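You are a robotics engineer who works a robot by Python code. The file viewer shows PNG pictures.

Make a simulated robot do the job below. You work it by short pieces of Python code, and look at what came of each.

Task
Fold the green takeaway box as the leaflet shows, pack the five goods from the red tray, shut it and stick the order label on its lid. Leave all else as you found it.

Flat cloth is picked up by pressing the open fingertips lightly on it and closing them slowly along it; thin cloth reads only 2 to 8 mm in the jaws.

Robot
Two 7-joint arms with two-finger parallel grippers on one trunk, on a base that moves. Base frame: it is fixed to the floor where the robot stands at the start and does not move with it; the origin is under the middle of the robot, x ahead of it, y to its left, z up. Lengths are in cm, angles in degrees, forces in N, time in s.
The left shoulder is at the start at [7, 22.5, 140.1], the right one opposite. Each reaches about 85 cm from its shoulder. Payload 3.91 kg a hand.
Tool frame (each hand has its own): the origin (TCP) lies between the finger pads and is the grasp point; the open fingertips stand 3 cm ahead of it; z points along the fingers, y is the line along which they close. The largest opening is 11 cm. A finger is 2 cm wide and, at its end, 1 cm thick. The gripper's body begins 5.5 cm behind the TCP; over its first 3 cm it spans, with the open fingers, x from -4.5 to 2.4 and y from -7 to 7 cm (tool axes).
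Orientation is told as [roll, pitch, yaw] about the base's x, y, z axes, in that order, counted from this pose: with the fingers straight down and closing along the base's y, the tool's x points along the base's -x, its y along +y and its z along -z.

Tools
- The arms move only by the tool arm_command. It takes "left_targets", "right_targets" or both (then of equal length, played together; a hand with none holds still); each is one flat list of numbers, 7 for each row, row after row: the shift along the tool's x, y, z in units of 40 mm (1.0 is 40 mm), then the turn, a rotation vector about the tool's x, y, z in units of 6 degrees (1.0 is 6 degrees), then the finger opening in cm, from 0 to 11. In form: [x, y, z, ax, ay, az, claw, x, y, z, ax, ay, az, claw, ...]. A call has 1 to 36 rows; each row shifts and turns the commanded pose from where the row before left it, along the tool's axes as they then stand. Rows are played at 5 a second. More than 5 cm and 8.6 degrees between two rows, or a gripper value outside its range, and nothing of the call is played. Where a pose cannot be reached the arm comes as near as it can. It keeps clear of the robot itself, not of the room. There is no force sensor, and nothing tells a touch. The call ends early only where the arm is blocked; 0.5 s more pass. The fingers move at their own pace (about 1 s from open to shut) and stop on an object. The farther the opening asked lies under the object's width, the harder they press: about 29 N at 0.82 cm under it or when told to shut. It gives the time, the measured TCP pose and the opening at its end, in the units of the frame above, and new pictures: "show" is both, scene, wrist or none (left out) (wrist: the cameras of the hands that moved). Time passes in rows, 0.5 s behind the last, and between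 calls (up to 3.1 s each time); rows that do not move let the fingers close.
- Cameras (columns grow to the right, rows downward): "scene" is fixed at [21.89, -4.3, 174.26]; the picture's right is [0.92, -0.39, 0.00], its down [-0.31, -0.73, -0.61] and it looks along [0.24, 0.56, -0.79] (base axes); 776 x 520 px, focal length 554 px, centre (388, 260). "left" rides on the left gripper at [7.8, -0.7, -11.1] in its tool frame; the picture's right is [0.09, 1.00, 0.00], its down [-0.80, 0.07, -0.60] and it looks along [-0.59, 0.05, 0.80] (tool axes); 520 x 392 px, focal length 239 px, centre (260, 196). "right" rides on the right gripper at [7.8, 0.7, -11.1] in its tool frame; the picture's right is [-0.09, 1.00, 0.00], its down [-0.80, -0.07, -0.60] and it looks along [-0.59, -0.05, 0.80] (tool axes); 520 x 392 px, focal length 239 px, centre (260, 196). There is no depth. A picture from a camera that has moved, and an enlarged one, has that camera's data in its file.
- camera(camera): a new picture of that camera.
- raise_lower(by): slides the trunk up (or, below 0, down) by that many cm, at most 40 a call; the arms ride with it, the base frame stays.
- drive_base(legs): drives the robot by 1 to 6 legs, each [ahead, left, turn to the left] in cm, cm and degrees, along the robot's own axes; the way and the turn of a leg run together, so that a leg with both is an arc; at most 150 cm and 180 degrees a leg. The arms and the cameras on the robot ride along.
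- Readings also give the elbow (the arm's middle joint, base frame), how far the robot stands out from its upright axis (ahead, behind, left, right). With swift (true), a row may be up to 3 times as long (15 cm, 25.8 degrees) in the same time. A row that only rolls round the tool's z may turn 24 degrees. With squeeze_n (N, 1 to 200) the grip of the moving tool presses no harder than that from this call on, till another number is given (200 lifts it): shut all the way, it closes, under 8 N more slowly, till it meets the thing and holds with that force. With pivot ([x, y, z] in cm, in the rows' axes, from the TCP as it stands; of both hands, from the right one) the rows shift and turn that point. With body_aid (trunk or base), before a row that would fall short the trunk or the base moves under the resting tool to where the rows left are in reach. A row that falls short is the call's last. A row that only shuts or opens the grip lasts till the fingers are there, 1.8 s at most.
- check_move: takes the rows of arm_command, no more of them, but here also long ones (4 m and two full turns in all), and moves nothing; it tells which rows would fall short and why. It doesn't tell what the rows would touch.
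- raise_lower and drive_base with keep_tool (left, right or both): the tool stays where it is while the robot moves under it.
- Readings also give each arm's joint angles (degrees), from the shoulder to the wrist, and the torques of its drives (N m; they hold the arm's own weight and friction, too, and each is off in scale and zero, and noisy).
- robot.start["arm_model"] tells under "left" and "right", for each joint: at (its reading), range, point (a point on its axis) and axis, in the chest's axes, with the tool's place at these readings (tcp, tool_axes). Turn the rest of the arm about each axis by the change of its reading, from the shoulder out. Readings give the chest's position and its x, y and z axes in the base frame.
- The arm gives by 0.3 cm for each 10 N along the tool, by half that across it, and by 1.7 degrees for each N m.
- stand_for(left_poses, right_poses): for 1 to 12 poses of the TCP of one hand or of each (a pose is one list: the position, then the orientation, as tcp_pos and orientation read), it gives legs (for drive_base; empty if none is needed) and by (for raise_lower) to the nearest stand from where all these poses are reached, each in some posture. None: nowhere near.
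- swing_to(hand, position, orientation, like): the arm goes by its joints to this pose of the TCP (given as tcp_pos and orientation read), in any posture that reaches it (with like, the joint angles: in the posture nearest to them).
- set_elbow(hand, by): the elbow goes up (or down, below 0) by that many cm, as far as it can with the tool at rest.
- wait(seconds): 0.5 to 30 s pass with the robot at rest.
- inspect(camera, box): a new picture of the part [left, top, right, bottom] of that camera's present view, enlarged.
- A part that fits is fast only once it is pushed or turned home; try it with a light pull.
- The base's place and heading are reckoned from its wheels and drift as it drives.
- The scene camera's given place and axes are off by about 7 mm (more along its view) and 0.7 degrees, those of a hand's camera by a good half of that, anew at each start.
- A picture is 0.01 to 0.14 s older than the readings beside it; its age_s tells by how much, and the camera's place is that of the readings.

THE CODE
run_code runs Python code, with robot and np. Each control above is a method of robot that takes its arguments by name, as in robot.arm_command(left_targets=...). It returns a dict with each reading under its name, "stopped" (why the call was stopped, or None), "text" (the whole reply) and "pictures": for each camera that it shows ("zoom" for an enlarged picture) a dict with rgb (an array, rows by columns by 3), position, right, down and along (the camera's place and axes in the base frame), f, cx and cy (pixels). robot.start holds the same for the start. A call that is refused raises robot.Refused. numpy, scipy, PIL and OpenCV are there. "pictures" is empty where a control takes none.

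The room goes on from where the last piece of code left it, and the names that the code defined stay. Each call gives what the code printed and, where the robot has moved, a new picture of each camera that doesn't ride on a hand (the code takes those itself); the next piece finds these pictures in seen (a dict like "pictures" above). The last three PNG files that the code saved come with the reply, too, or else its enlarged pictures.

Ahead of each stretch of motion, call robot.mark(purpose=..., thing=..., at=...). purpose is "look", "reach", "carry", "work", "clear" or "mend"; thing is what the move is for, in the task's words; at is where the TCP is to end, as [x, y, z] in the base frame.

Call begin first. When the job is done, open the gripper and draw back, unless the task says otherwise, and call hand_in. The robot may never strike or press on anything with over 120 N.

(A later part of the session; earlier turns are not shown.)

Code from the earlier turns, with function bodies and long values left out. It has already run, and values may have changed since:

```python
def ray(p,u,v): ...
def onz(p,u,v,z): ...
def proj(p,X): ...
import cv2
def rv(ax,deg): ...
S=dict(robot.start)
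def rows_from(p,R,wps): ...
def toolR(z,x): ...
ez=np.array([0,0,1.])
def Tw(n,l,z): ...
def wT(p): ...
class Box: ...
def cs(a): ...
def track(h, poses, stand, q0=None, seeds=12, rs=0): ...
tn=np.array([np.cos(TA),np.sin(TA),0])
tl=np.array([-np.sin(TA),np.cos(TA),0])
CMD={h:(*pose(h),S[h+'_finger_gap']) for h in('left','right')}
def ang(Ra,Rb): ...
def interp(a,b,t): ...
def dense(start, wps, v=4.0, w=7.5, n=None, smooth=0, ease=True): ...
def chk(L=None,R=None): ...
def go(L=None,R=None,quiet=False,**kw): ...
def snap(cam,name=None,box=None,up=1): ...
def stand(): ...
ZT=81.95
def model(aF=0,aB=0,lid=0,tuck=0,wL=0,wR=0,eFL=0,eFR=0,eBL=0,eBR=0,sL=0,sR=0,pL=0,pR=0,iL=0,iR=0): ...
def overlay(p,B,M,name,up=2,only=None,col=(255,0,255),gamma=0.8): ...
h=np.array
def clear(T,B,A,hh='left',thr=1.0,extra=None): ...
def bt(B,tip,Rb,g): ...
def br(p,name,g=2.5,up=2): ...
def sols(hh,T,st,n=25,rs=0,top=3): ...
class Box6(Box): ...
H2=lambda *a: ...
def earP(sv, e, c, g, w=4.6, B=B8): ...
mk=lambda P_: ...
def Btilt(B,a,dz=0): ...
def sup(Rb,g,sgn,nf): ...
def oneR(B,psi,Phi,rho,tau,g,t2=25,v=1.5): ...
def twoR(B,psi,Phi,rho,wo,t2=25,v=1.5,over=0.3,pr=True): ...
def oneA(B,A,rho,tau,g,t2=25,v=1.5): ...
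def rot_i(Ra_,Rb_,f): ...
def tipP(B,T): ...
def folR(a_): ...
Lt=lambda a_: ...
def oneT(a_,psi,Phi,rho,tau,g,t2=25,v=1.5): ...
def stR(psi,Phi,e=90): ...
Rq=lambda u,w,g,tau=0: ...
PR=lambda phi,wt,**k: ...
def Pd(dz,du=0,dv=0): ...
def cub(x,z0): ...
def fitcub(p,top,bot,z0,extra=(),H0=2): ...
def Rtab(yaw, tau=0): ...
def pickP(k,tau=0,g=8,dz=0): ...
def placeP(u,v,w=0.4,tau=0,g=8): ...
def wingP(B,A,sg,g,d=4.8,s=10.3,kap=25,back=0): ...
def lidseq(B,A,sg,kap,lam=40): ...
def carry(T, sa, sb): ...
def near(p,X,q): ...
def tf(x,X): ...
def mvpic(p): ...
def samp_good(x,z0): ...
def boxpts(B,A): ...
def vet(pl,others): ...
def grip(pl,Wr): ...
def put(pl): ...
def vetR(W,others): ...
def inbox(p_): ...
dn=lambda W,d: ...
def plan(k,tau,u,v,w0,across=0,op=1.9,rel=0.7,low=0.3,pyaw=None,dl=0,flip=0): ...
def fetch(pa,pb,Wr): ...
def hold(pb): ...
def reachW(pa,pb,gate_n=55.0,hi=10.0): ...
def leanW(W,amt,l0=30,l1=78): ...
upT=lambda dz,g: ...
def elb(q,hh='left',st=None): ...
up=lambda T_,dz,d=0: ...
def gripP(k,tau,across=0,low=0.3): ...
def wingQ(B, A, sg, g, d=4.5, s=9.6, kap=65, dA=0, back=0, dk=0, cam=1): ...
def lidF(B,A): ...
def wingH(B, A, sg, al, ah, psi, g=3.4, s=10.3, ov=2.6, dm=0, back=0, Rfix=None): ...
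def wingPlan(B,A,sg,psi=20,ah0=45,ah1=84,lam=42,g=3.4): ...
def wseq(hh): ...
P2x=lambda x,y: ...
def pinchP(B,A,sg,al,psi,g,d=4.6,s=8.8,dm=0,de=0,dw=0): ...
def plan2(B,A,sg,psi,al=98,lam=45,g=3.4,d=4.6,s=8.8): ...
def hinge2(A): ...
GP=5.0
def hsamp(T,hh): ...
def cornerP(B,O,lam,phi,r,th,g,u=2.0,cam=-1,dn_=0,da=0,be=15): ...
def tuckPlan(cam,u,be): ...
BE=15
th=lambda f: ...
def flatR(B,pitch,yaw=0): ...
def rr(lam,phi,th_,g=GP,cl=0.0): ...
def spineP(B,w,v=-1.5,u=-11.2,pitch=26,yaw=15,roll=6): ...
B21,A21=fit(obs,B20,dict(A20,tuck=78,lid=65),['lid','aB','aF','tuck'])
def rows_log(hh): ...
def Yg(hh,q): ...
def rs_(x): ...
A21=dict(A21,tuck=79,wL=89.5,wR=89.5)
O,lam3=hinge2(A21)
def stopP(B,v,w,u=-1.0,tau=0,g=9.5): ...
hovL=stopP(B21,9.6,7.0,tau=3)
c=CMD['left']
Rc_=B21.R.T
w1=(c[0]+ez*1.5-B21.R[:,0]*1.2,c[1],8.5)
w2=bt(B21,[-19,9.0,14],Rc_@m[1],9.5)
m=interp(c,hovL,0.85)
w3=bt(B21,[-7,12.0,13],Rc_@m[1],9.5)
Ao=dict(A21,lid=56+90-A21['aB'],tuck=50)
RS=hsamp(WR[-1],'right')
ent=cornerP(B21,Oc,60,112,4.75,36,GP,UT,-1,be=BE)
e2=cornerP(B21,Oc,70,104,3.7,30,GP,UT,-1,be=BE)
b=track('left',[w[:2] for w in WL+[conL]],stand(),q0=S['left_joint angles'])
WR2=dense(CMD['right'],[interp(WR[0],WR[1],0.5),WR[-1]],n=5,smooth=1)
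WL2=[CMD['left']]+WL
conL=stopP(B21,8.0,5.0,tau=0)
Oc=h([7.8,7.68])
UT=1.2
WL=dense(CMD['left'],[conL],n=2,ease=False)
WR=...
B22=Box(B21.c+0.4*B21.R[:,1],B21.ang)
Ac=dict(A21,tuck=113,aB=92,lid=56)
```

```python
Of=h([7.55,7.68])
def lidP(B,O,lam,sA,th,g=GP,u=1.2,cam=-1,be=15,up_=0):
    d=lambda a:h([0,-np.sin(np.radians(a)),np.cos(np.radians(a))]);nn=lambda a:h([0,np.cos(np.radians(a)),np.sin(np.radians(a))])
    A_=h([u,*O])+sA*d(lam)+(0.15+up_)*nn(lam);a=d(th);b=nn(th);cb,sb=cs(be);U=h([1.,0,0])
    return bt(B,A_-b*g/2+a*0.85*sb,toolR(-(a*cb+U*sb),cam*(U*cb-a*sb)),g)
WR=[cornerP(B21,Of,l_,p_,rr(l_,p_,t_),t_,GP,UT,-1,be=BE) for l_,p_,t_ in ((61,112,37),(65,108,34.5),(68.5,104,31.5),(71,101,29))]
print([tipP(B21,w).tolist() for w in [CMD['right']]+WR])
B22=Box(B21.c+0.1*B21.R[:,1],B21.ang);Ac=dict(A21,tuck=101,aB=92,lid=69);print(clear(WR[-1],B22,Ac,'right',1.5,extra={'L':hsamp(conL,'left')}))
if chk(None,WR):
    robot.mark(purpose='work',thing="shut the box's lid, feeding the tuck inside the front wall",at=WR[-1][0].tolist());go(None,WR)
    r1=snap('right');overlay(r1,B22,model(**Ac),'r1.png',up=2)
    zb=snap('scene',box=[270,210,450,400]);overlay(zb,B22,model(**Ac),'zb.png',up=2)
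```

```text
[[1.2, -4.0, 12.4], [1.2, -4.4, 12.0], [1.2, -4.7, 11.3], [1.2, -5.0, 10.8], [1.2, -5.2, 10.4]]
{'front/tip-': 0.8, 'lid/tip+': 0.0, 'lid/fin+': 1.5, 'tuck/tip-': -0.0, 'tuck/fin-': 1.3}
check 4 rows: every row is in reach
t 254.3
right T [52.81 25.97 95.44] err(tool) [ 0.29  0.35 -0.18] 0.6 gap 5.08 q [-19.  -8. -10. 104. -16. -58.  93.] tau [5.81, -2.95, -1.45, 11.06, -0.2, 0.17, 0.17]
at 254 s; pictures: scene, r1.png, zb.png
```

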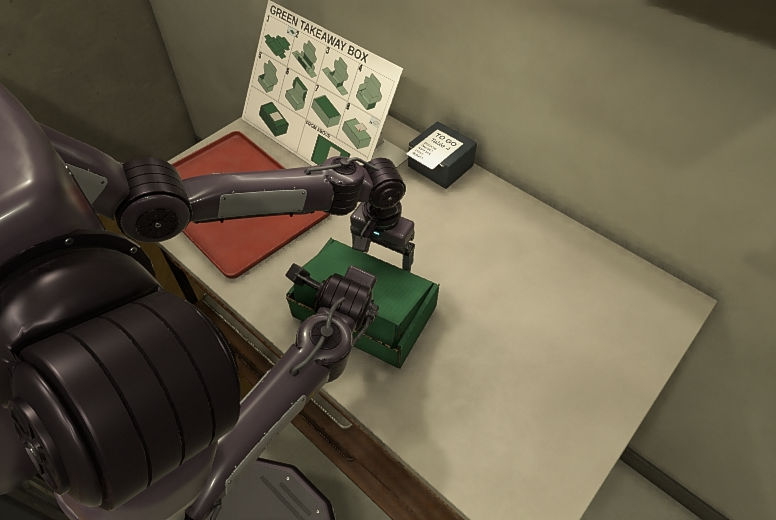

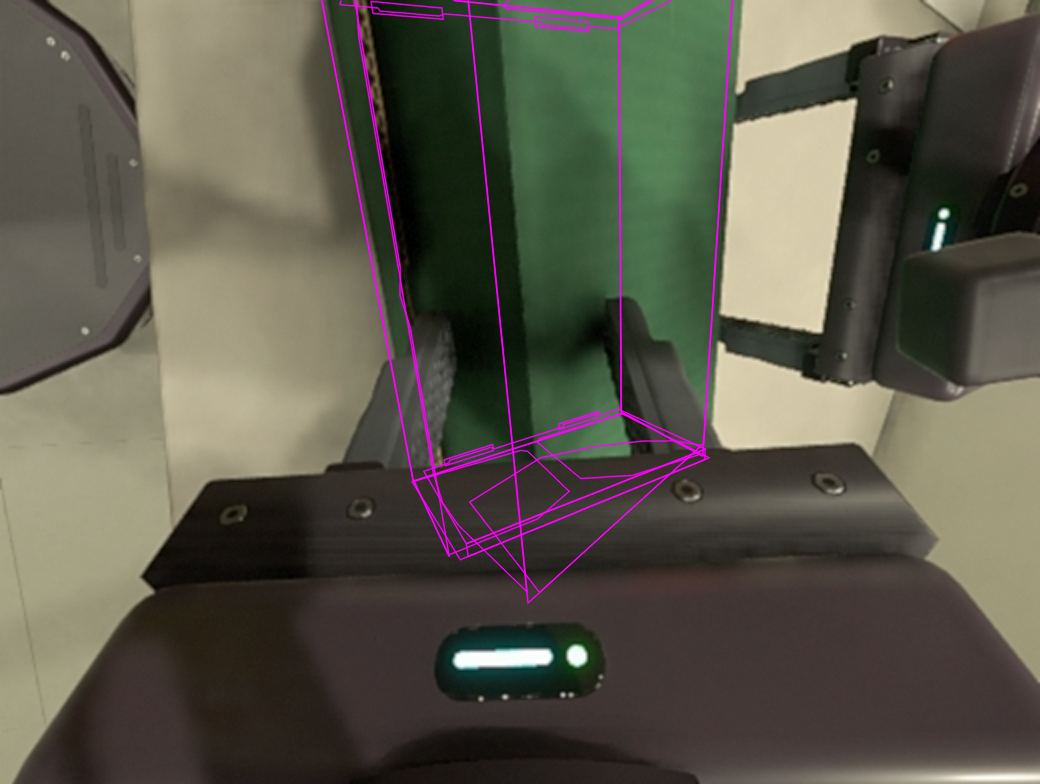

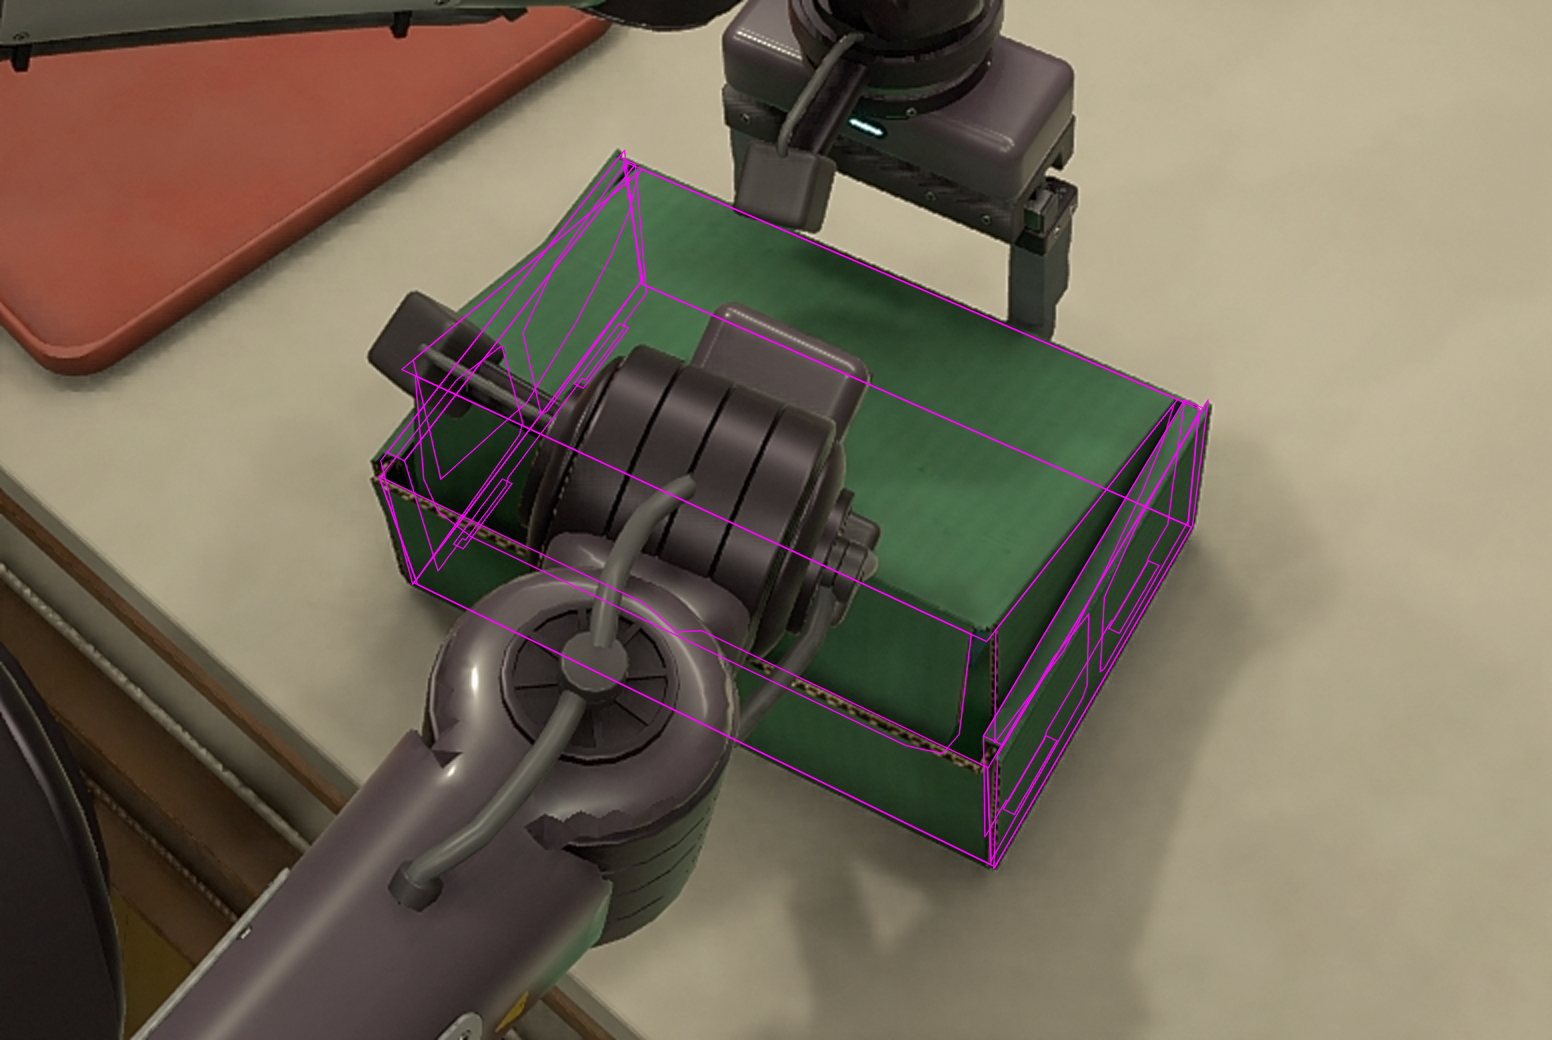

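```python
WR=[lidP(B21,Of,l_,s_,t_) for l_,s_,t_ in ((74,11.3,25),(78,11.35,20),(82,11.45,14),(86,11.55,8),(89,11.6,4),(91,11.6,2),(92.2,11.6,1))]
print([tipP(B21,w).tolist() for w in [CMD['right']]+WR])
c=CMD['left'];w1=(c[0]+B21.R[:,1]*1.5+ez*2.5,c[1],9.5);w2=(c[0]+B21.R[:,1]*1.0+ez*7.5+tl*6,c[1],9.5);w3=(Tw(66,48,99),Rtab(30,8),8.0)
WL=dense(c,[w1,w2,w3],n=7,smooth=1)
for a,b_ in zip(WL,WR): print(tipP(B21,a),clear(a,B22,dict(Ac,lid=75),'left',2.0,extra={'R':hsamp(b_,'right')}))
Ac=dict(A21,tuck=90,aB=90,lid=90);print(clear(WR[-1],B22,Ac,'right',1.0))
if chk(WL,WR):
    robot.mark(purpose='work',thing="press the box's lid shut",at=WR[-1][0].tolist());go(WL,WR)
    r1=snap('right');overlay(r1,B22,model(**Ac),'r1.png',up=2)
    zb=snap('scene',box=[270,210,450,400]);br(zb,'zb.png',1.3,2)
```

```text
[[1.2, -5.2, 10.4], [1.2, -5.6, 10.1], [1.2, -5.9, 9.5], [1.2, -6.2, 9.0], [1.2, -6.5, 8.5], [1.2, -6.6, 8.1], [1.2, -6.6, 7.8], [1.2, -6.6, 7.6]]
[-1.   9.9  6.6] {'back/tip+': 1.3, 'back/fin+': 1.7, 'back/tip-': 1.3, 'back/fin-': 1.7, 'lid/tip+': 1.3, 'lid/fin+': 1.7, 'lid/tip-': 1.3, 'lid/fin-': 1.7}
[-2.8 10.8  9.1] {}
[-5.3 11.2 11.2] {}
[-8.3 11.5 12.5] {}
[-11.6  11.7  13.2] {}
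[-14.9  11.9  13.6] {}
[-16.7  12.   13.9] {}
{'front/tip-': 0.9, 'lid/tip+': -0.4}
check 7 rows: every row is in reach
t 258.1
left T [65.92 48.22 99.  ] err(tool) [-0.04  0.23  0.  ] 0.3 gap 7.94 q [ 15.   2. -10.  82.  -4. -90.  44.] tau [9.45, -0.81, 1.71, 6.36, -0.01, 0.01, -0.05]
right T [52.61 25.88 92.75] err(tool) [ 0.23  0.01 -0.12] 0.4 gap 5.01 q [  3. -10.  -2.  82. -61. -84. 140.] tau [13.02, -2.48, -0.86, 10.87, 0.05, -0.03, 0.14]
at 258 s; pictures: scene, r1.png, zb.png
```

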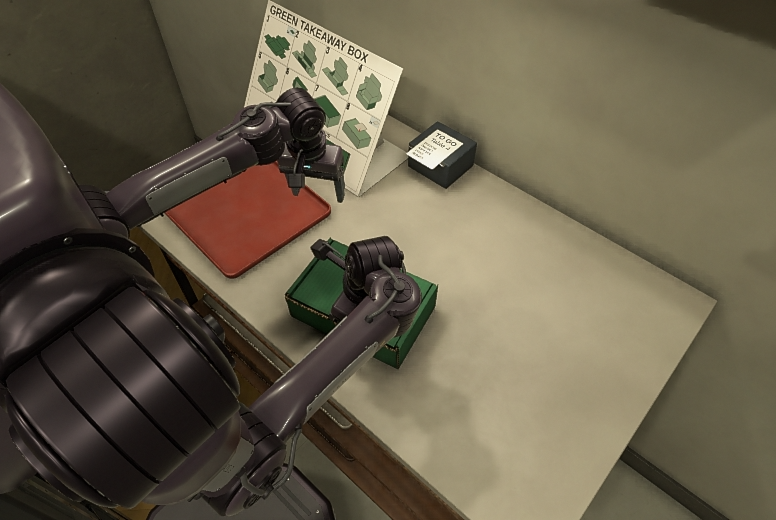

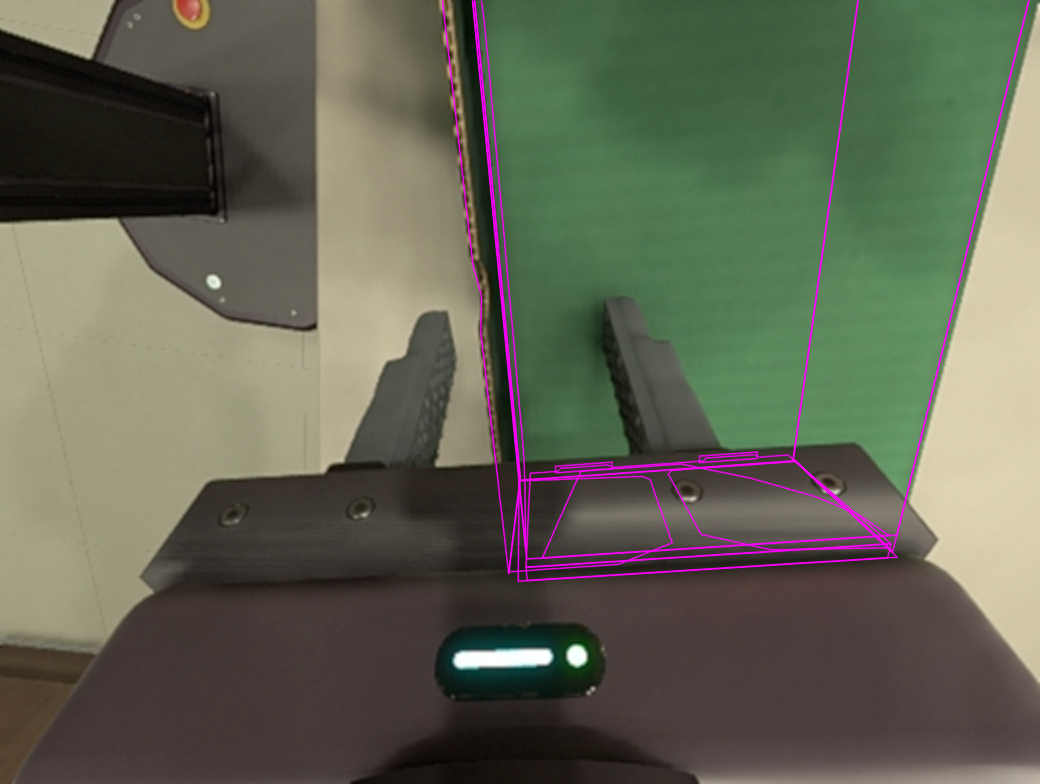

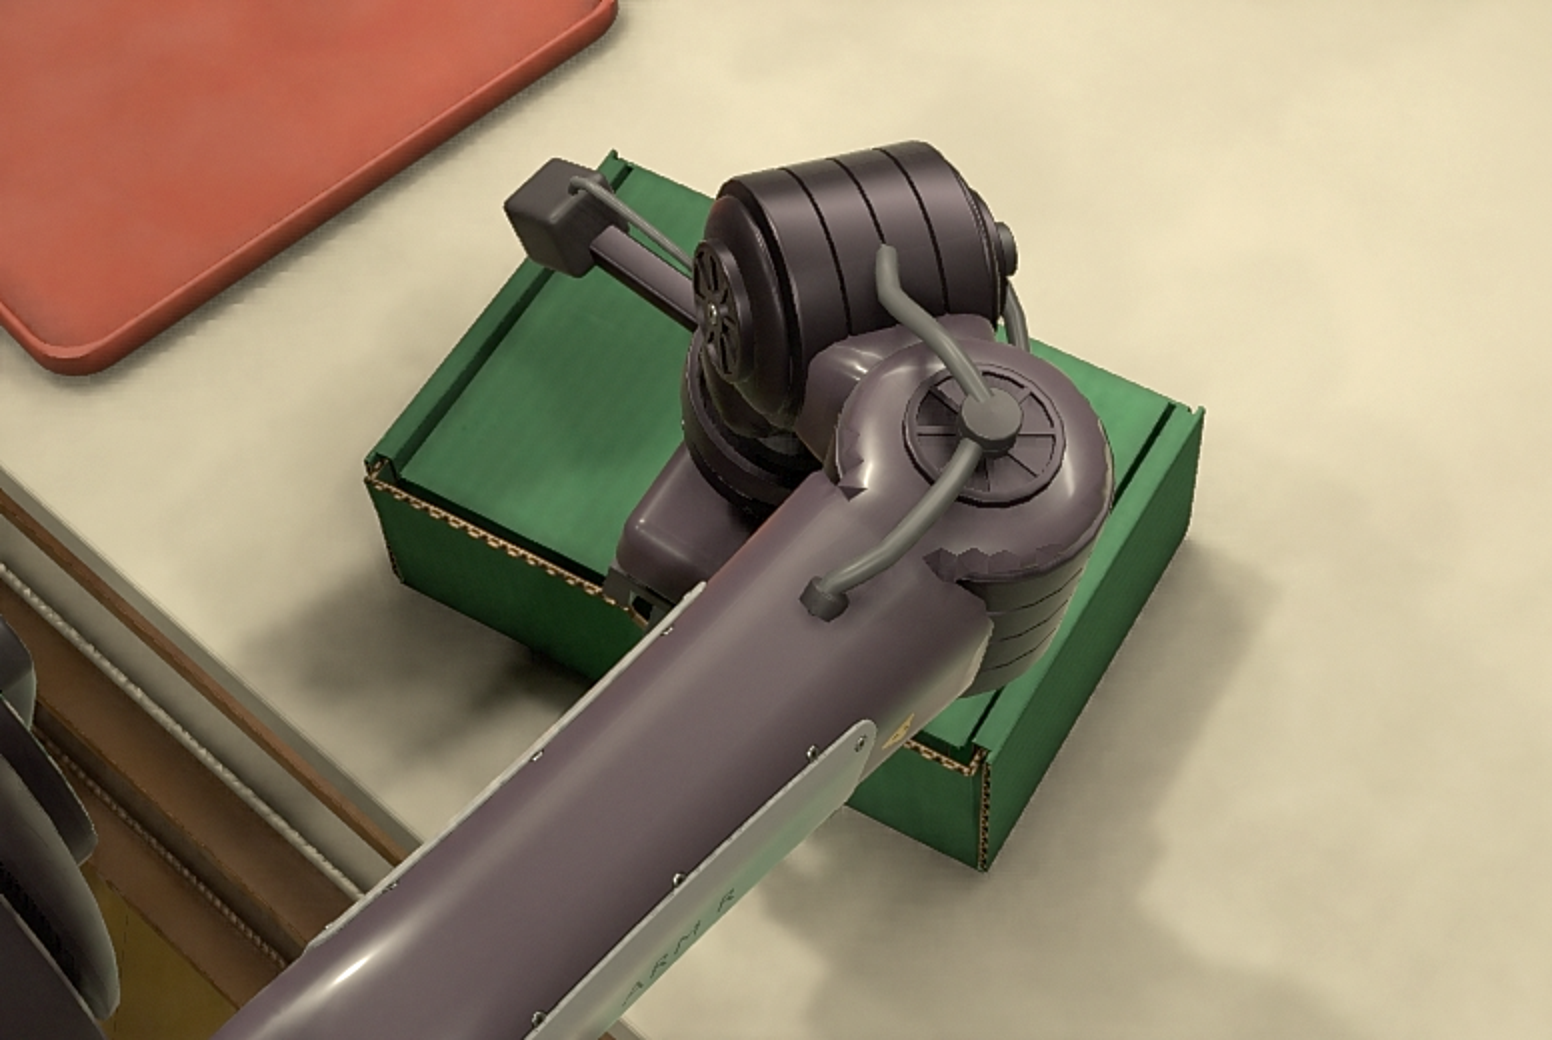

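```python
src=np.float32([(278,98),(538,261),(467,476),(215,311)]);dst=np.float32([(-11.87,7.85),(11.87,7.85),(11.87,-7.85),(-11.87,-7.85)])
Hh=cv2.getPerspectiveTransform(src,dst);q=cv2.perspectiveTransform(np.float32([[(377,196),(460,247),(409,405),(328,351)]]),Hh)[0];print(np.round(q,2),q.mean(0))
cD=snap('scene',box=[396,112,486,196]);br(cD,'cD.png',1.1,2)
lD=snap('left');br(lD,'l1.png',1.2,2)
print(np.round(wT(lD['position']),1))
```

```text
[[-1.82  5.69]
 [ 5.73  5.77]
 [ 5.71 -5.81]
 [-1.89 -5.73]] [ 1.93 -0.02]
[ 58.2  43.1 108.7]
at 258 s; pictures: cD.png, l1.png
```

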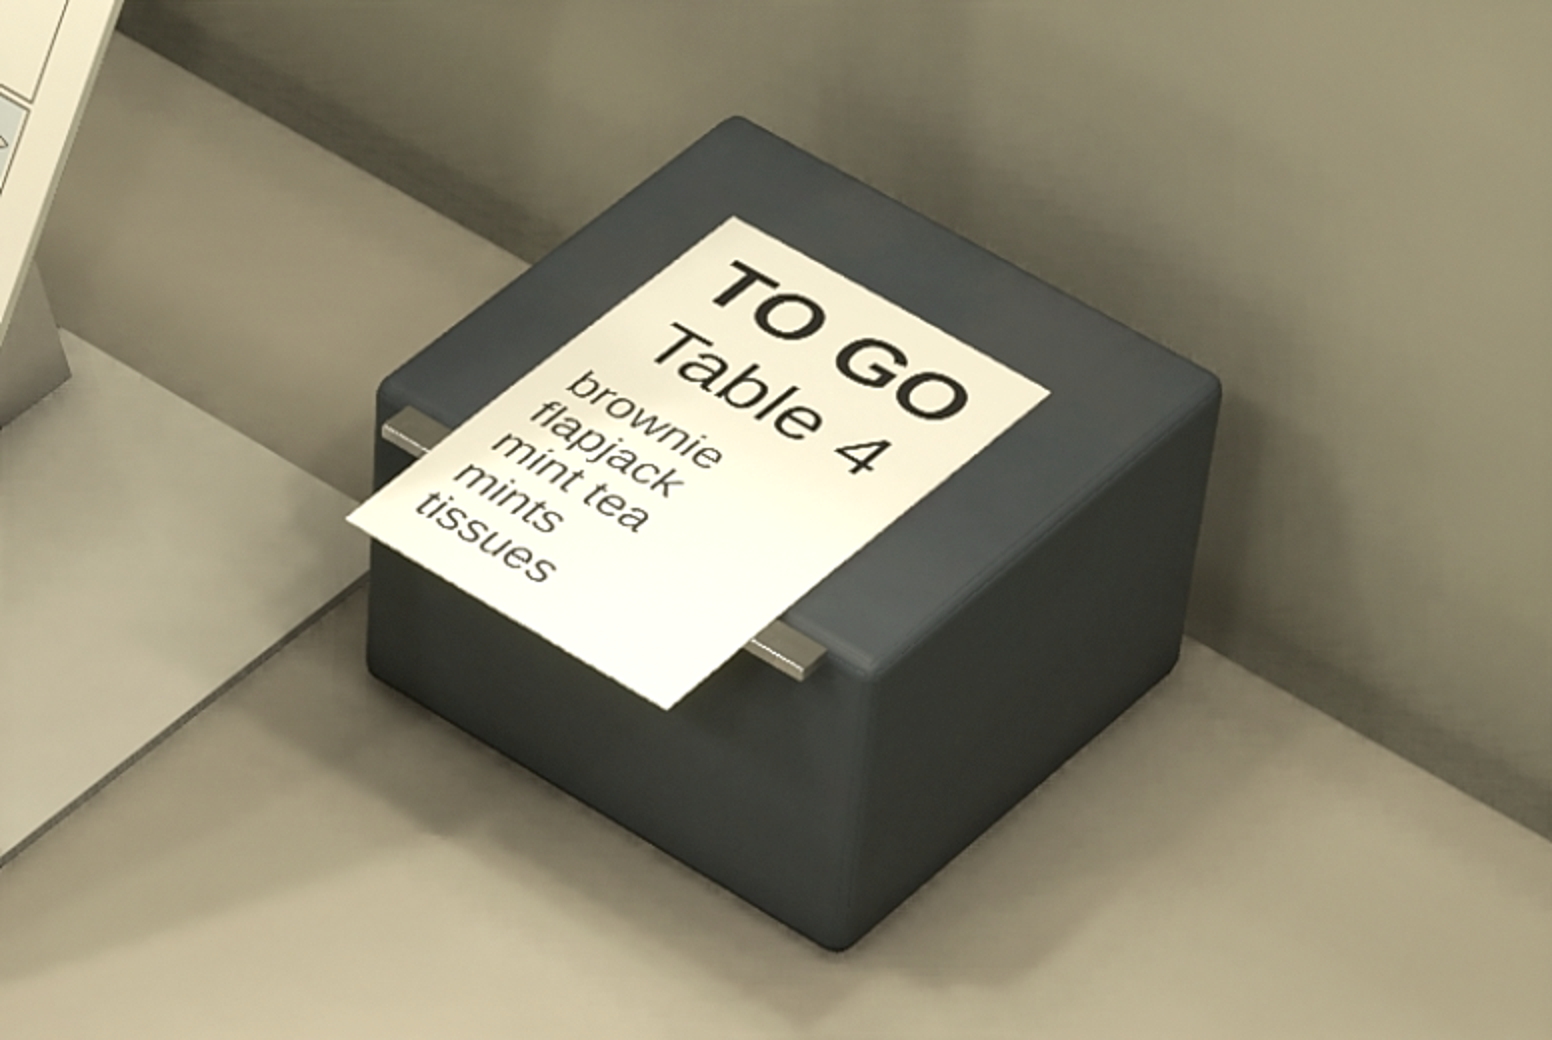

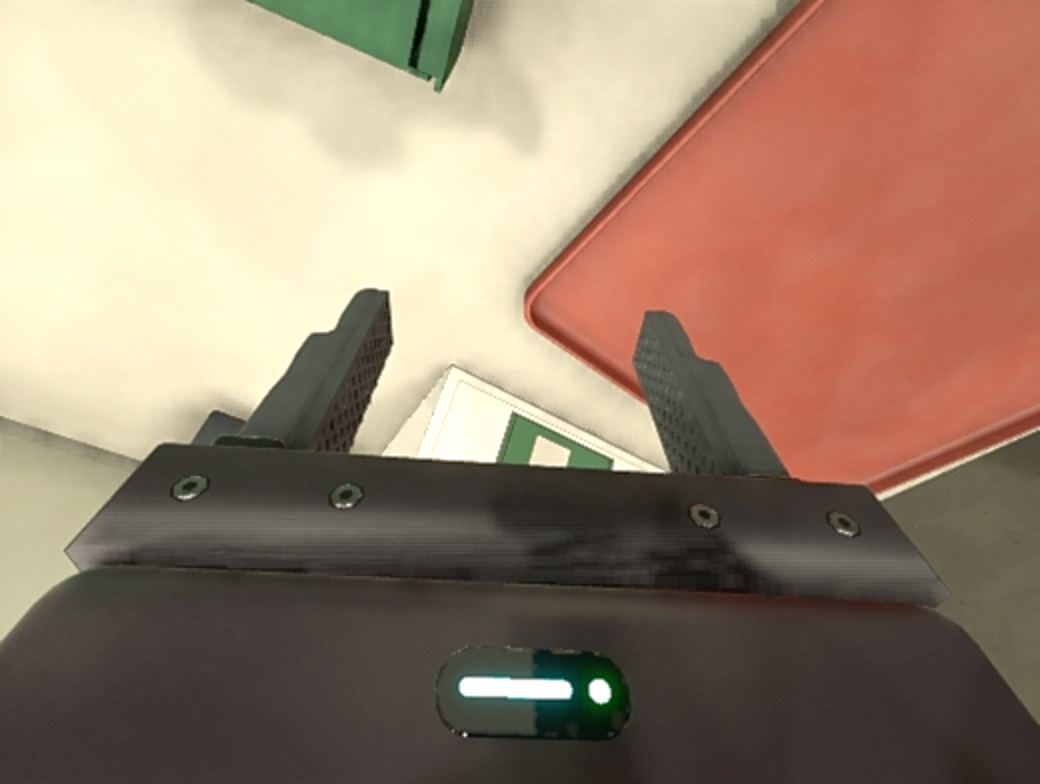

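```python
def zabove(p,pb,pt):
    X=onz(p,*pb,ZT);zs=np.linspace(ZT+3,ZT+11,161);e=[np.linalg.norm(proj(p,(X+ez*(z-ZT))[None])[0]-pt) for z in zs];return np.round(wT(X),1),round(zs[int(np.argmin(e))],2),round(min(e),1)
for pb,pt in (((838,952),(871,668)),((367,670),(378,383)),((1177,670),(1222,381))): print(zabove(cD,P2x(*pb),P2x(*pt)))
for z in (88.9,89.2):
    LC=np.array([wT(onz(cD,*P2x(*q),z)) for q in ((346,519),(668,711),(1051,392),(734,215),(383,428),(803,673))]);print(np.round(LC,2))
LZ=89.15;LC=np.array([onz(cD,*P2x(*q),LZ) for q in ((346,519),(668,711),(1051,392),(734,215))])
lf=(LC[3]+LC[2]-LC[0]-LC[1]);lf/=np.linalg.norm(lf);ln=(LC[0]+LC[1])/2;lcen=LC.mean(0);print('dir',np.degrees(np.arctan2(lf@tl,lf@tn)),np.round(wT(ln),2))
ll=np.cross(ez,lf)
def pickP(yaw,pitch,cam,off=0,depth=1.5,g=2.0,back=0,dz=0):
    cy,sy=cs(yaw);cp,sp=cs(pitch);f=lf*cy+ll*sy;side=np.cross(ez,f);z=f*cp-ez*sp
    return (ln+ll*off+lf*depth+ez*dz-z*(3+back),toolR(z,side*cam),g)
def placeP(T,B,dw=1.2):
    Q=rv(ez,np.degrees(np.arctan2(np.cross(lf,B.R[:,1])[2],lf@B.R[:,1])));return (B.p([1.93,0,7.8+dw])+Q@(T[0]-lcen),Q@T[1],0)
st0=stand()
for hh,yaw in (('left',0),('left',-15),('right',15),('right',26)):
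  for pitch in (5,18):
    for cam in ((-1,) if hh=='left' else (-1,1)):
        T=pickP(yaw,pitch,cam);P=placeP(T,B22)
        print(hh,yaw,pitch,cam,'pick',[(z,(sols(hh,T,(*st0[:3],z),n=8,top=1) or [(None,)])[0][0]) for z in (105,112,119,126)],'place',[(z,sols(hh,P,(*st0[:3],z),n=10,top=1)) for z in (112,140)])
```

```text
(array([95.9, 38.4, 82. ]), np.float64(89.15), np.float64(0.4))
(array([95.9, 50.1, 82. ]), np.float64(89.2), np.float64(0.5))
(array([106.4,  38.3,  82. ]), np.float64(89.2), np.float64(0.9))
[[ 92.85  48.27  88.9 ]
 [ 92.84  40.59  88.9 ]
 [104.36  40.71  88.9 ]
 [104.39  48.37  88.9 ]
 [ 95.21  49.4   88.9 ]
 [ 95.24  39.4   88.9 ]]
[[ 92.58  48.05  89.2 ]
 [ 92.58  40.4   89.2 ]
 [104.06  40.52  89.2 ]
 [104.08  48.15  89.2 ]
 [ 94.95  49.18  89.2 ]
 [ 94.97  39.22  89.2 ]]
dir 0.542009301506106 [92.62 44.26 89.15]
left 0 5 -1 pick [(105, 32), (112, 30), (119, 25), (126, 18)] place [(112, [(5, [-19, -18, -63, 109, 67, 10, 58])]), (140, [(8, [49, -13, -138, 62, -16, -107, -114])])]
left 0 18 -1 pick [(105, 33), (112, 32), (119, 29), (126, 24)] place [(112, []), (140, [(13, [54, -6, -133, 75, 3, -101, -134])])]
left -15 5 -1 pick [(105, 38), (112, 36), (119, 33), (126, 24)] place [(112, [(17, [-22, -6, -60, 121, 53, -2, 58])]), (140, [(12, [-18, -11, -40, 69, 41, 29, 93])])]
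left -15 18 -1 pick [(105, 38), (112, 37), (119, 35), (126, 31)] place [(112, [(10, [-18, -13, -63, 124, 66, -16, 46])]), (140, [(17, [-17, -6, -47, 80, 46, 6, 91])])]
right 15 5 -1 pick [(105, 11), (112, None), (119, None), (126, None)] place [(112, [(6, [38, 56, -100, 137, 58, -27, -65])]), (140, [(25, [15, 32, -93, 80, 59, 4, -46])])]
right 15 5 1 pick [(105, 8), (112, None), (119, None), (126, None)] place [(112, [(6, [23, 56, -83, 138, 50, -25, 112])]), (140, [(39, [-20, 17, -32, 87, 8, 23, 96])])]
right 15 18 -1 pick [(105, 9), (112, 3), (119, None), (126, None)] place [(112, []), (140, [(32, [24, 39, -100, 93, 51, -14, -47])])]
right 15 18 1 pick [(105, 6), (112, 3), (119, None), (126, None)] place [(112, []), (140, [(44, [-20, 22, -35, 97, 10, 2, 99])])]
right 26 5 -1 pick [(105, 16), (112, 3), (119, None), (126, None)] place [(112, [(7, [51, 66, -105, 137, 41, -18, -48])]), (140, [(46, [-15, 24, -33, 86, -2, 25, -80])])]
right 26 5 1 pick [(105, 13), (112, 3), (119, None), (126, None)] place [(112, [(6, [-29, 17, -8, 138, -25, -15, 107])]), (140, [(46, [-15, 24, -33, 86, -1, 25, 100])])]
right 26 18 -1 pick [(105, 15), (112, 9), (119, None), (126, None)] place [(112, [(3, [-22, -1, 1, 141, -52, -39, -67])]), (140, [(42, [30, 44, -102, 93, 42, -5, -43])])]
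right 26 18 1 pick [(105, 12), (112, 7), (119, None), (126, None)] place [(112, [(3, [-22, -1, 1, 141, -52, -39, 113])]), (140, [(47, [-15, 29, -35, 96, -1, 5, 104])])]
at 258 s; pictures: none, as the robot has not moved
```

```python
sc=snap('scene');p0s=robot.start['pictures']['scene']
Xb=onz(sc,*P2x(719,391),ZT);Xl=onz(sc,*P2x(484,238),ZT);e_=(Xb-Xl)/np.linalg.norm(Xb-Xl)
o,d=ray(sc,*P2x(806,137));Xt=o+d*((Xb-o)@e_)/(d@e_);print('leaflet',np.round(wT(Xb),1),np.round(wT(Xl),1),np.round(wT(Xt),1))
LF=np.array([Xb+(Xt-Xb)*a-e_*b for a in np.linspace(0,1,60) for b in np.linspace(0,12,25)])
DS=np.array([Tw(n_,l_,z_) for n_ in (95.8,) for l_ in np.linspace(38.3,50.1,25) for z_ in np.linspace(82,89.1,15)]+[Tw(95.0,l_,z_) for l_ in np.linspace(39.2,49.2,30) for z_ in (88.85,89.1)])
Acl=dict(A21,tuck=90,aB=89,lid=91)
for yaw,off in ((0,0),(-8,-1.2),(-15,-2.3),(-22,-2.5)):
  for pitch in (8,18):
    T=pickP(yaw,pitch,-1,off=off,depth=1.4);cl={}
    for bk in (0,3,6):
        for k,v in clear(pickP(yaw,pitch,-1,off=off,depth=1.4,back=bk),B22,Acl,'left',3.0,extra={'leaf':LF,'disp':DS}).items(): cl[k]=min(v,cl.get(k,9))
    print(yaw,pitch,{k:v for k,v in cl.items() if v<2.0})
  T=pickP(yaw,10,-1,off=off,depth=1.4);P=placeP(T,B22)
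  for d_ in (0,-10,-20):
    c=CMD['left'];P_=(P[0]-ez*d_,P[1],0);mid=(Tw(55,44,100)-ez*d_,P[1],0)
    W=dense(c,[mid,(P_[0]+ez*3,P_[1],0),P_,(P_[0]-P_[1][:,2]*3,P_[1],0)],n=30)
    RW=dense(CMD['right'],[(Tw(62,5,105)-ez*d_,CMD['right'][1],0)],n=8)
    print('   trunk',144+d_,end=' ');t=robot.check_move(left_targets=rows_from(c[0],c[1],W),right_targets=rows_from(*CMD['right'][:2],RW+[RW[-1]]*22))['text'];print(t[:200])
```

```text
leaflet [80.9 52.  82. ] [80.4 94.3 82. ] [ 95.6  52.2 107.9]
0 8 {'back/wrist': -1.6, 'lid/wrist': -1.6, 'earBL/wrist': -1.3, 'outerL/wrist': -1.7, 'disp/tip+': 1.2, 'disp/tip-': 1.2, 'wingL/wrist': -1.5, 'spineL/wrist': -1.7, 'innerL/wrist': -1.7}
0 18 {'disp/tip+': 1.3, 'disp/tip-': 1.1}
   trunk 144 left hand would fall short: row 27, 28, 29, 30 (row 27: the arm would meet the robot's body; short by 2.8 cm and 0.0 degrees; no clear posture reaches the last pose from here; it does with the base 0.
   trunk 134 left hand would fall short: row 27, 28 (row 27: the arm would meet the other arm; short by 1.9 cm and 0.0 degrees; no clear posture reaches the last pose from here; it does with the base -7.1 cm ahead
   trunk 124 left hand would fall short: row 27, 28, 29, 30 (row 27: the arm would meet the other arm; short by 1.9 cm and 0.0 degrees; no clear posture reaches the last pose from here; it does with the base -7.1 
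-8 8 {'back/wrist': -0.4, 'lid/wrist': 0.4, 'wingL/wrist': 0.5, 'earBL/wrist': -0.4, 'outerL/wrist': -0.5, 'innerL/wrist': 0.3, 'disp/tip+': 1.1, 'disp/tip-': 1.1, 'spineL/wrist': -0.3}
-8 18 {'disp/tip+': 1.2, 'disp/tip-': 1.0}
   trunk 144 left hand would fall short: row 28, 29 (row 28: the arm would meet the robot's body; short by 2.3 cm and 0.0 degrees; the last pose is in reach with the trunk moved by -5.0 cm; with body_aid the robot
   trunk 134 left hand would fall short: row 28 (row 28: the arm would meet the other arm; short by 1.9 cm and 0.0 degrees; no clear posture reaches the last pose from here; it does with the base 10.0 cm ahead and
   trunk 124 left hand would fall short: row 28, 29, 30 (row 28: the arm would meet the other arm; short by 2.4 cm and 0.0 degrees; no clear posture reaches the last pose from here; it does with the base -7.1 cm a
-15 8 {'disp/tip+': 0.9, 'disp/tip-': 1.0}
-15 18 {'disp/tip+': 1.1, 'disp/tip-': 0.9}
   trunk 144 left hand would fall short: row 29 (row 29: the arm would meet the robot's body; short by 1.7 cm and 0.0 degrees; another posture of the arm reaches the last pose; with body_aid the robot looks for a 
   trunk 134 left hand would fall short: row 27 (row 27: the arm would meet the robot's body; short by 1.7 cm and 0.0 degrees; no clear posture reaches the last pose from here; it does with the base 10.0 cm ahead 
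   trunk 124 left hand would fall short: row 27, 28, 29, 30 (row 27: the arm would meet the other arm; short by 1.2 cm and 0.0 degrees; no clear posture reaches the last pose from here; it does with the base -7.1 
-22 8 {'leaf/motor': 1.4, 'leaf/flange': 1.8, 'disp/tip+': 0.9, 'disp/tip-': 1.0}
-22 18 {'leaf/motor': 1.8, 'disp/tip+': 1.0, 'disp/tip-': 0.9}
   trunk 144 right hand would fall short: row 2, 3, 4, 5, 6, 7, 8 (row 2: the arm would meet the robot's body; short by 3.7 cm and 0.0 degrees; another posture of the arm reaches the last pose; with body_aid the r
   trunk 134 left hand would fall short: row 27, 28 (row 27: the arm would meet the robot's body; short by 0.9 cm and 0.0 degrees; the last pose is in reach with the trunk moved by -30.0 cm; with body_aid the robo
   trunk 124 left hand would fall short: row 27, 28 (row 27: the arm would meet the other arm; short by 1.4 cm and 0.0 degrees; the last pose is in reach with the trunk moved by -20.0 cm; with body_aid the robot l
at 258 s; pictures: scene
```

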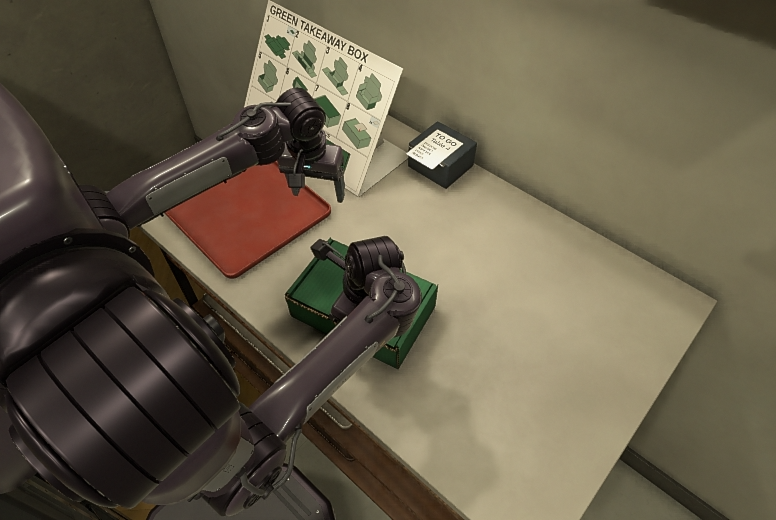

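```python
YW,PT,OFF=-23,4,-2.4;DZT=20
Tp=pickP(YW,PT,-1,off=OFF,depth=1.5);pre=pickP(YW,PT,-1,off=OFF,depth=1.5,back=5.0,g=2.6)
for bk in (0,2.5,5): print(clear(pickP(YW,PT,-1,off=OFF,depth=1.5,back=bk),B22,Acl,'left',2.5,extra={'leaf':LF,'disp':DS}))
hi=(pre[0]+ez*DZT,pre[1],2.6);c=CMD['left'];m=interp(c,hi,0.5);via=(Tw(76,42,106),m[1],5)
WL=dense(c,[via,hi],v=4,w=7.8,smooth=2)
cR=CMD['right'];Rw=toolR(tn*0.45+tl*0.2-ez*0.87,tl-tn*0.1);Rw=toolR(Rw[:,2],np.cross(np.cross(Rw[:,2],B22.R[:,0]*-1),Rw[:,2]))
waitR=(Tw(60,8,109),Rw,3.0);WR=dense(cR,[(cR[0]+ez*3.5,cR[1],5.0),waitR],n=len(WL),smooth=2)
for a,b_ in zip(WL,WR):
    cl=clear(a,B22,Acl,'left',3.0,extra={'leaf':LF,'disp':DS,'R':hsamp(b_,'right')})
    if cl: print(np.round(wT(a[0])),cl)
b=track('left',[w[:2] for w in WL],stand(),q0=S['left_joint angles']);print(round(b[1],2),[(np.round(q).astype(int).tolist(),elb(q).tolist()) for q in b[3][::3]],np.round(b[3][-1]))
print(len(WL));chk(WL,WR)
Th=(Tp[0]+ez*DZT,Tp[1],0);P=placeP(Tp,B22);W2=dense(Th,[(Th[0]+ez*2-tn*6,Th[1],0),(P[0]+ez*5+tl*3,P[1],0),P,(P[0]-P[1][:,2]*3,P[1],0)],n=18,smooth=1)
chk(WL+[Th]+W2,WR)
b=track('left',[w[:2] for w in W2],stand(),q0=b[3][-1]);print(round(b[1],2),[(np.round(q).astype(int).tolist(),elb(q).tolist()) for q in b[3][::3]],np.round(b[3][-1]))
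print(clear(P,B22,Acl,'left',2.0),clear((waitR[0]-ez*DZT,*waitR[1:]),B22,Acl,'right',5.0))
```

```text
{'leaf/house': 2.4, 'leaf/motor': 0.9, 'leaf/flange': 1.1, 'disp/tip+': 0.8, 'disp/tip-': 1.0, 'table/rail': 2.1}
{'leaf/house': 2.4, 'leaf/motor': 0.9, 'table/rail': 2.3}
{'leaf/rail': 2.4, 'leaf/motor': 1.0, 'table/rail': 2.5}
0.0 [([16, 1, -8, 81, -6, -88, 45], [28.0, 52.0, 116.0]), ([16, -9, 5, 83, -14, -74, 49], [28.0, 48.0, 116.0]), ([18, -6, 9, 79, -31, -51, 70], [29.0, 49.0, 116.0]), ([22, 0, 5, 68, -30, -22, 81], [31.0, 52.0, 117.0]), ([30, 1, 4, 50, -27, 5, 85], [35.0, 53.0, 119.0])] [ 30.   1.   4.  50. -27.   5.  85.]
13
check 13 rows: right hand would fall short: row 2, 4, 5, 6, 7 (row 2: the arm would meet the robot's body; short by 2.1 cm and 1.0 degrees; another posture of the arm reaches the last pose; with body_aid the robot looks for a place from which the rows are in reach)
check 32 rows: right hand would fall short: row 2, 4, 5, 6, 7 (row 2: the arm would meet the robot's body; short by 2.1 cm and 1.0 degrees; another posture of the arm reaches the last pose; with body_aid the robot looks for a place from which the rows are in reach)
0.0 [([39, 2, -3, 37, -22, 10, 87], [38.0, 53.0, 122.0]), ([17, 1, -6, 68, -15, 2, 91], [29.0, 53.0, 116.0]), ([3, 2, -16, 80, -3, 4, 92], [21.0, 52.0, 114.0]), ([-7, 2, -26, 84, 11, 10, 91], [16.0, 52.0, 114.0]), ([-14, 1, -36, 81, 25, 18, 92], [13.0, 51.0, 114.0]), ([-14, -6, -42, 65, 36, 29, 96], [12.0, 48.0, 115.0])] [-15.  -8. -44.  60.  39.  34.  99.]
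{'front/tip+': 1.3, 'front/fin+': 0.1, 'front/tip-': 2.0, 'front/fin-': 1.6, 'lid/tip+': 0.2, 'lid/fin+': -0.2, 'lid/tip-': 1.2, 'lid/fin-': 1.3, 'tuck/tip+': 0.5, 'tuck/fin+': -0.1, 'tuck/tip-': 1.4, 'tuck/fin-': 1.4} {'table/tip-': 3.1, 'table/fin-': 4.9}
at 258 s; pictures: scene
```

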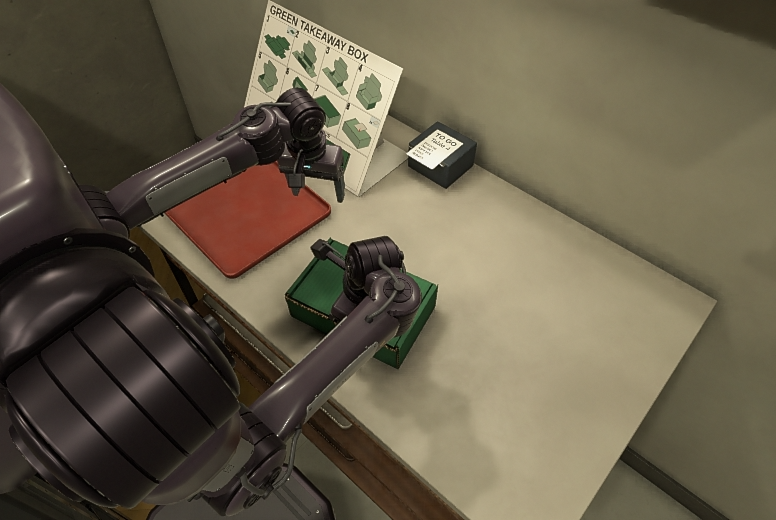

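```python
YW=-21.5
Tp=pickP(YW,PT,-1,off=OFF,depth=1.5);pre=pickP(YW,PT,-1,off=OFF,depth=1.5,back=5.0,g=2.6)
hi=(pre[0]+ez*DZT,pre[1],2.6);c=CMD['left'];m=interp(c,hi,0.5);via=(Tw(76,42,106),m[1],5)
WL=dense(c,[via,hi],v=4,w=7.8,smooth=2)
OKR=None
for nm,vias in (('lean',[lidP(B21,Of,80,11.6,9,up_=0.5),lidP(B21,Of,66,11.6,28,u=6,up_=1.5)]),('side',[(cR[0]+ez*2.0,cR[1],5.0),(cR[0]+ez*4.5-tl*8+tn*2,interp(cR,waitR,0.5)[1],4.0)])):
    WR=dense(cR,vias+[waitR],n=len(WL),smooth=2);print(nm,[tipP(B22,w).tolist() for w in WR[:4]],max(ang(a[1],b[1]) for a,b in zip([cR]+WR[:-1],WR)))
    if chk(WL,WR) and OKR is None: OKR=WR
```

```text
lean [[1.2, -6.6, 8.4], [1.5, -6.3, 9.8], [2.4, -6.0, 10.7], [3.5, -5.6, 11.4]] 4.7914741181106555
check 13 rows: every row is in reach
side [[1.2, -6.6, 8.7], [3.0, -6.5, 10.0], [5.1, -6.3, 10.7], [7.2, -6.0, 11.5]] 3.6721688574389435
check 13 rows: every row is in reach
at 258 s; pictures: scene
```

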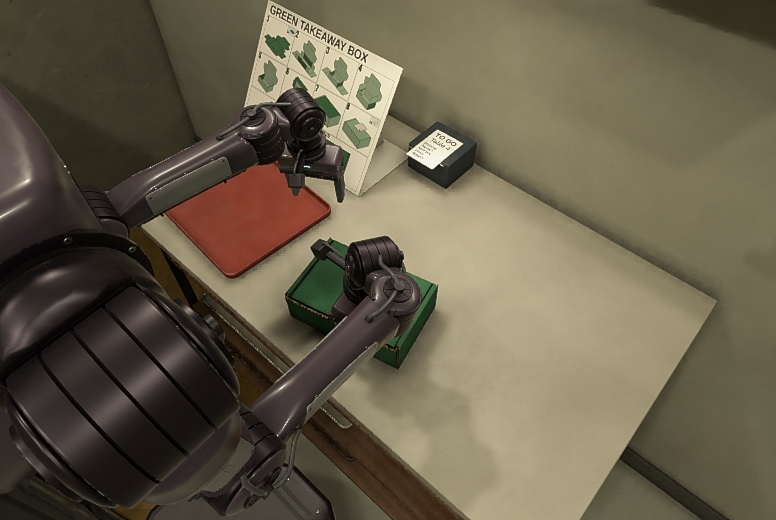

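```python
robot.mark(purpose='reach',thing='order label on its dispenser',at=Tp[0].tolist())
go(WL,WR);print(np.round(wT(h(S['left_elbow']))),np.round(wT(h(S['right_elbow']))))
zb=snap('scene',box=[275,225,450,385]);br(zb,'zb.png',1.3,2)
r1=snap('right');br(r1,'r1.png',1.2,2)
l1=snap('left');br(l1,'l1.png',1.1,2)
```

```text
STOP/EXTRA None ["right hand out of reach, approached as far as the arm can: row 10 (row 10: the arm would meet the robot's body; short by 2.0 cm and 2.0 degrees)"]
t 262.6
left T [ 82.1   43.76 108.19] err(tool) [ 3.09  2.42 -2.98] 18.8 gap 3.67 q [ 21.  -8.  16.  70. -31. -27.  70.] tau [11.19, -0.99, -1.89, 6.19, -0.39, 0.63, -0.07]
right T [ 57.45  12.46 103.53] err(tool) [ 4.28 -3.48  5.09] 6.9 gap 3.32 q [  2. -10.  20. 105. -84. -82. 140.] tau [14.0, -0.71, -1.96, 11.11, 0.47, 0.41, 0.03]
[ 30.  48. 117.] [ 21.  12. 115.]
at 263 s; pictures: scene, zb.png, r1.png, l1.png
```

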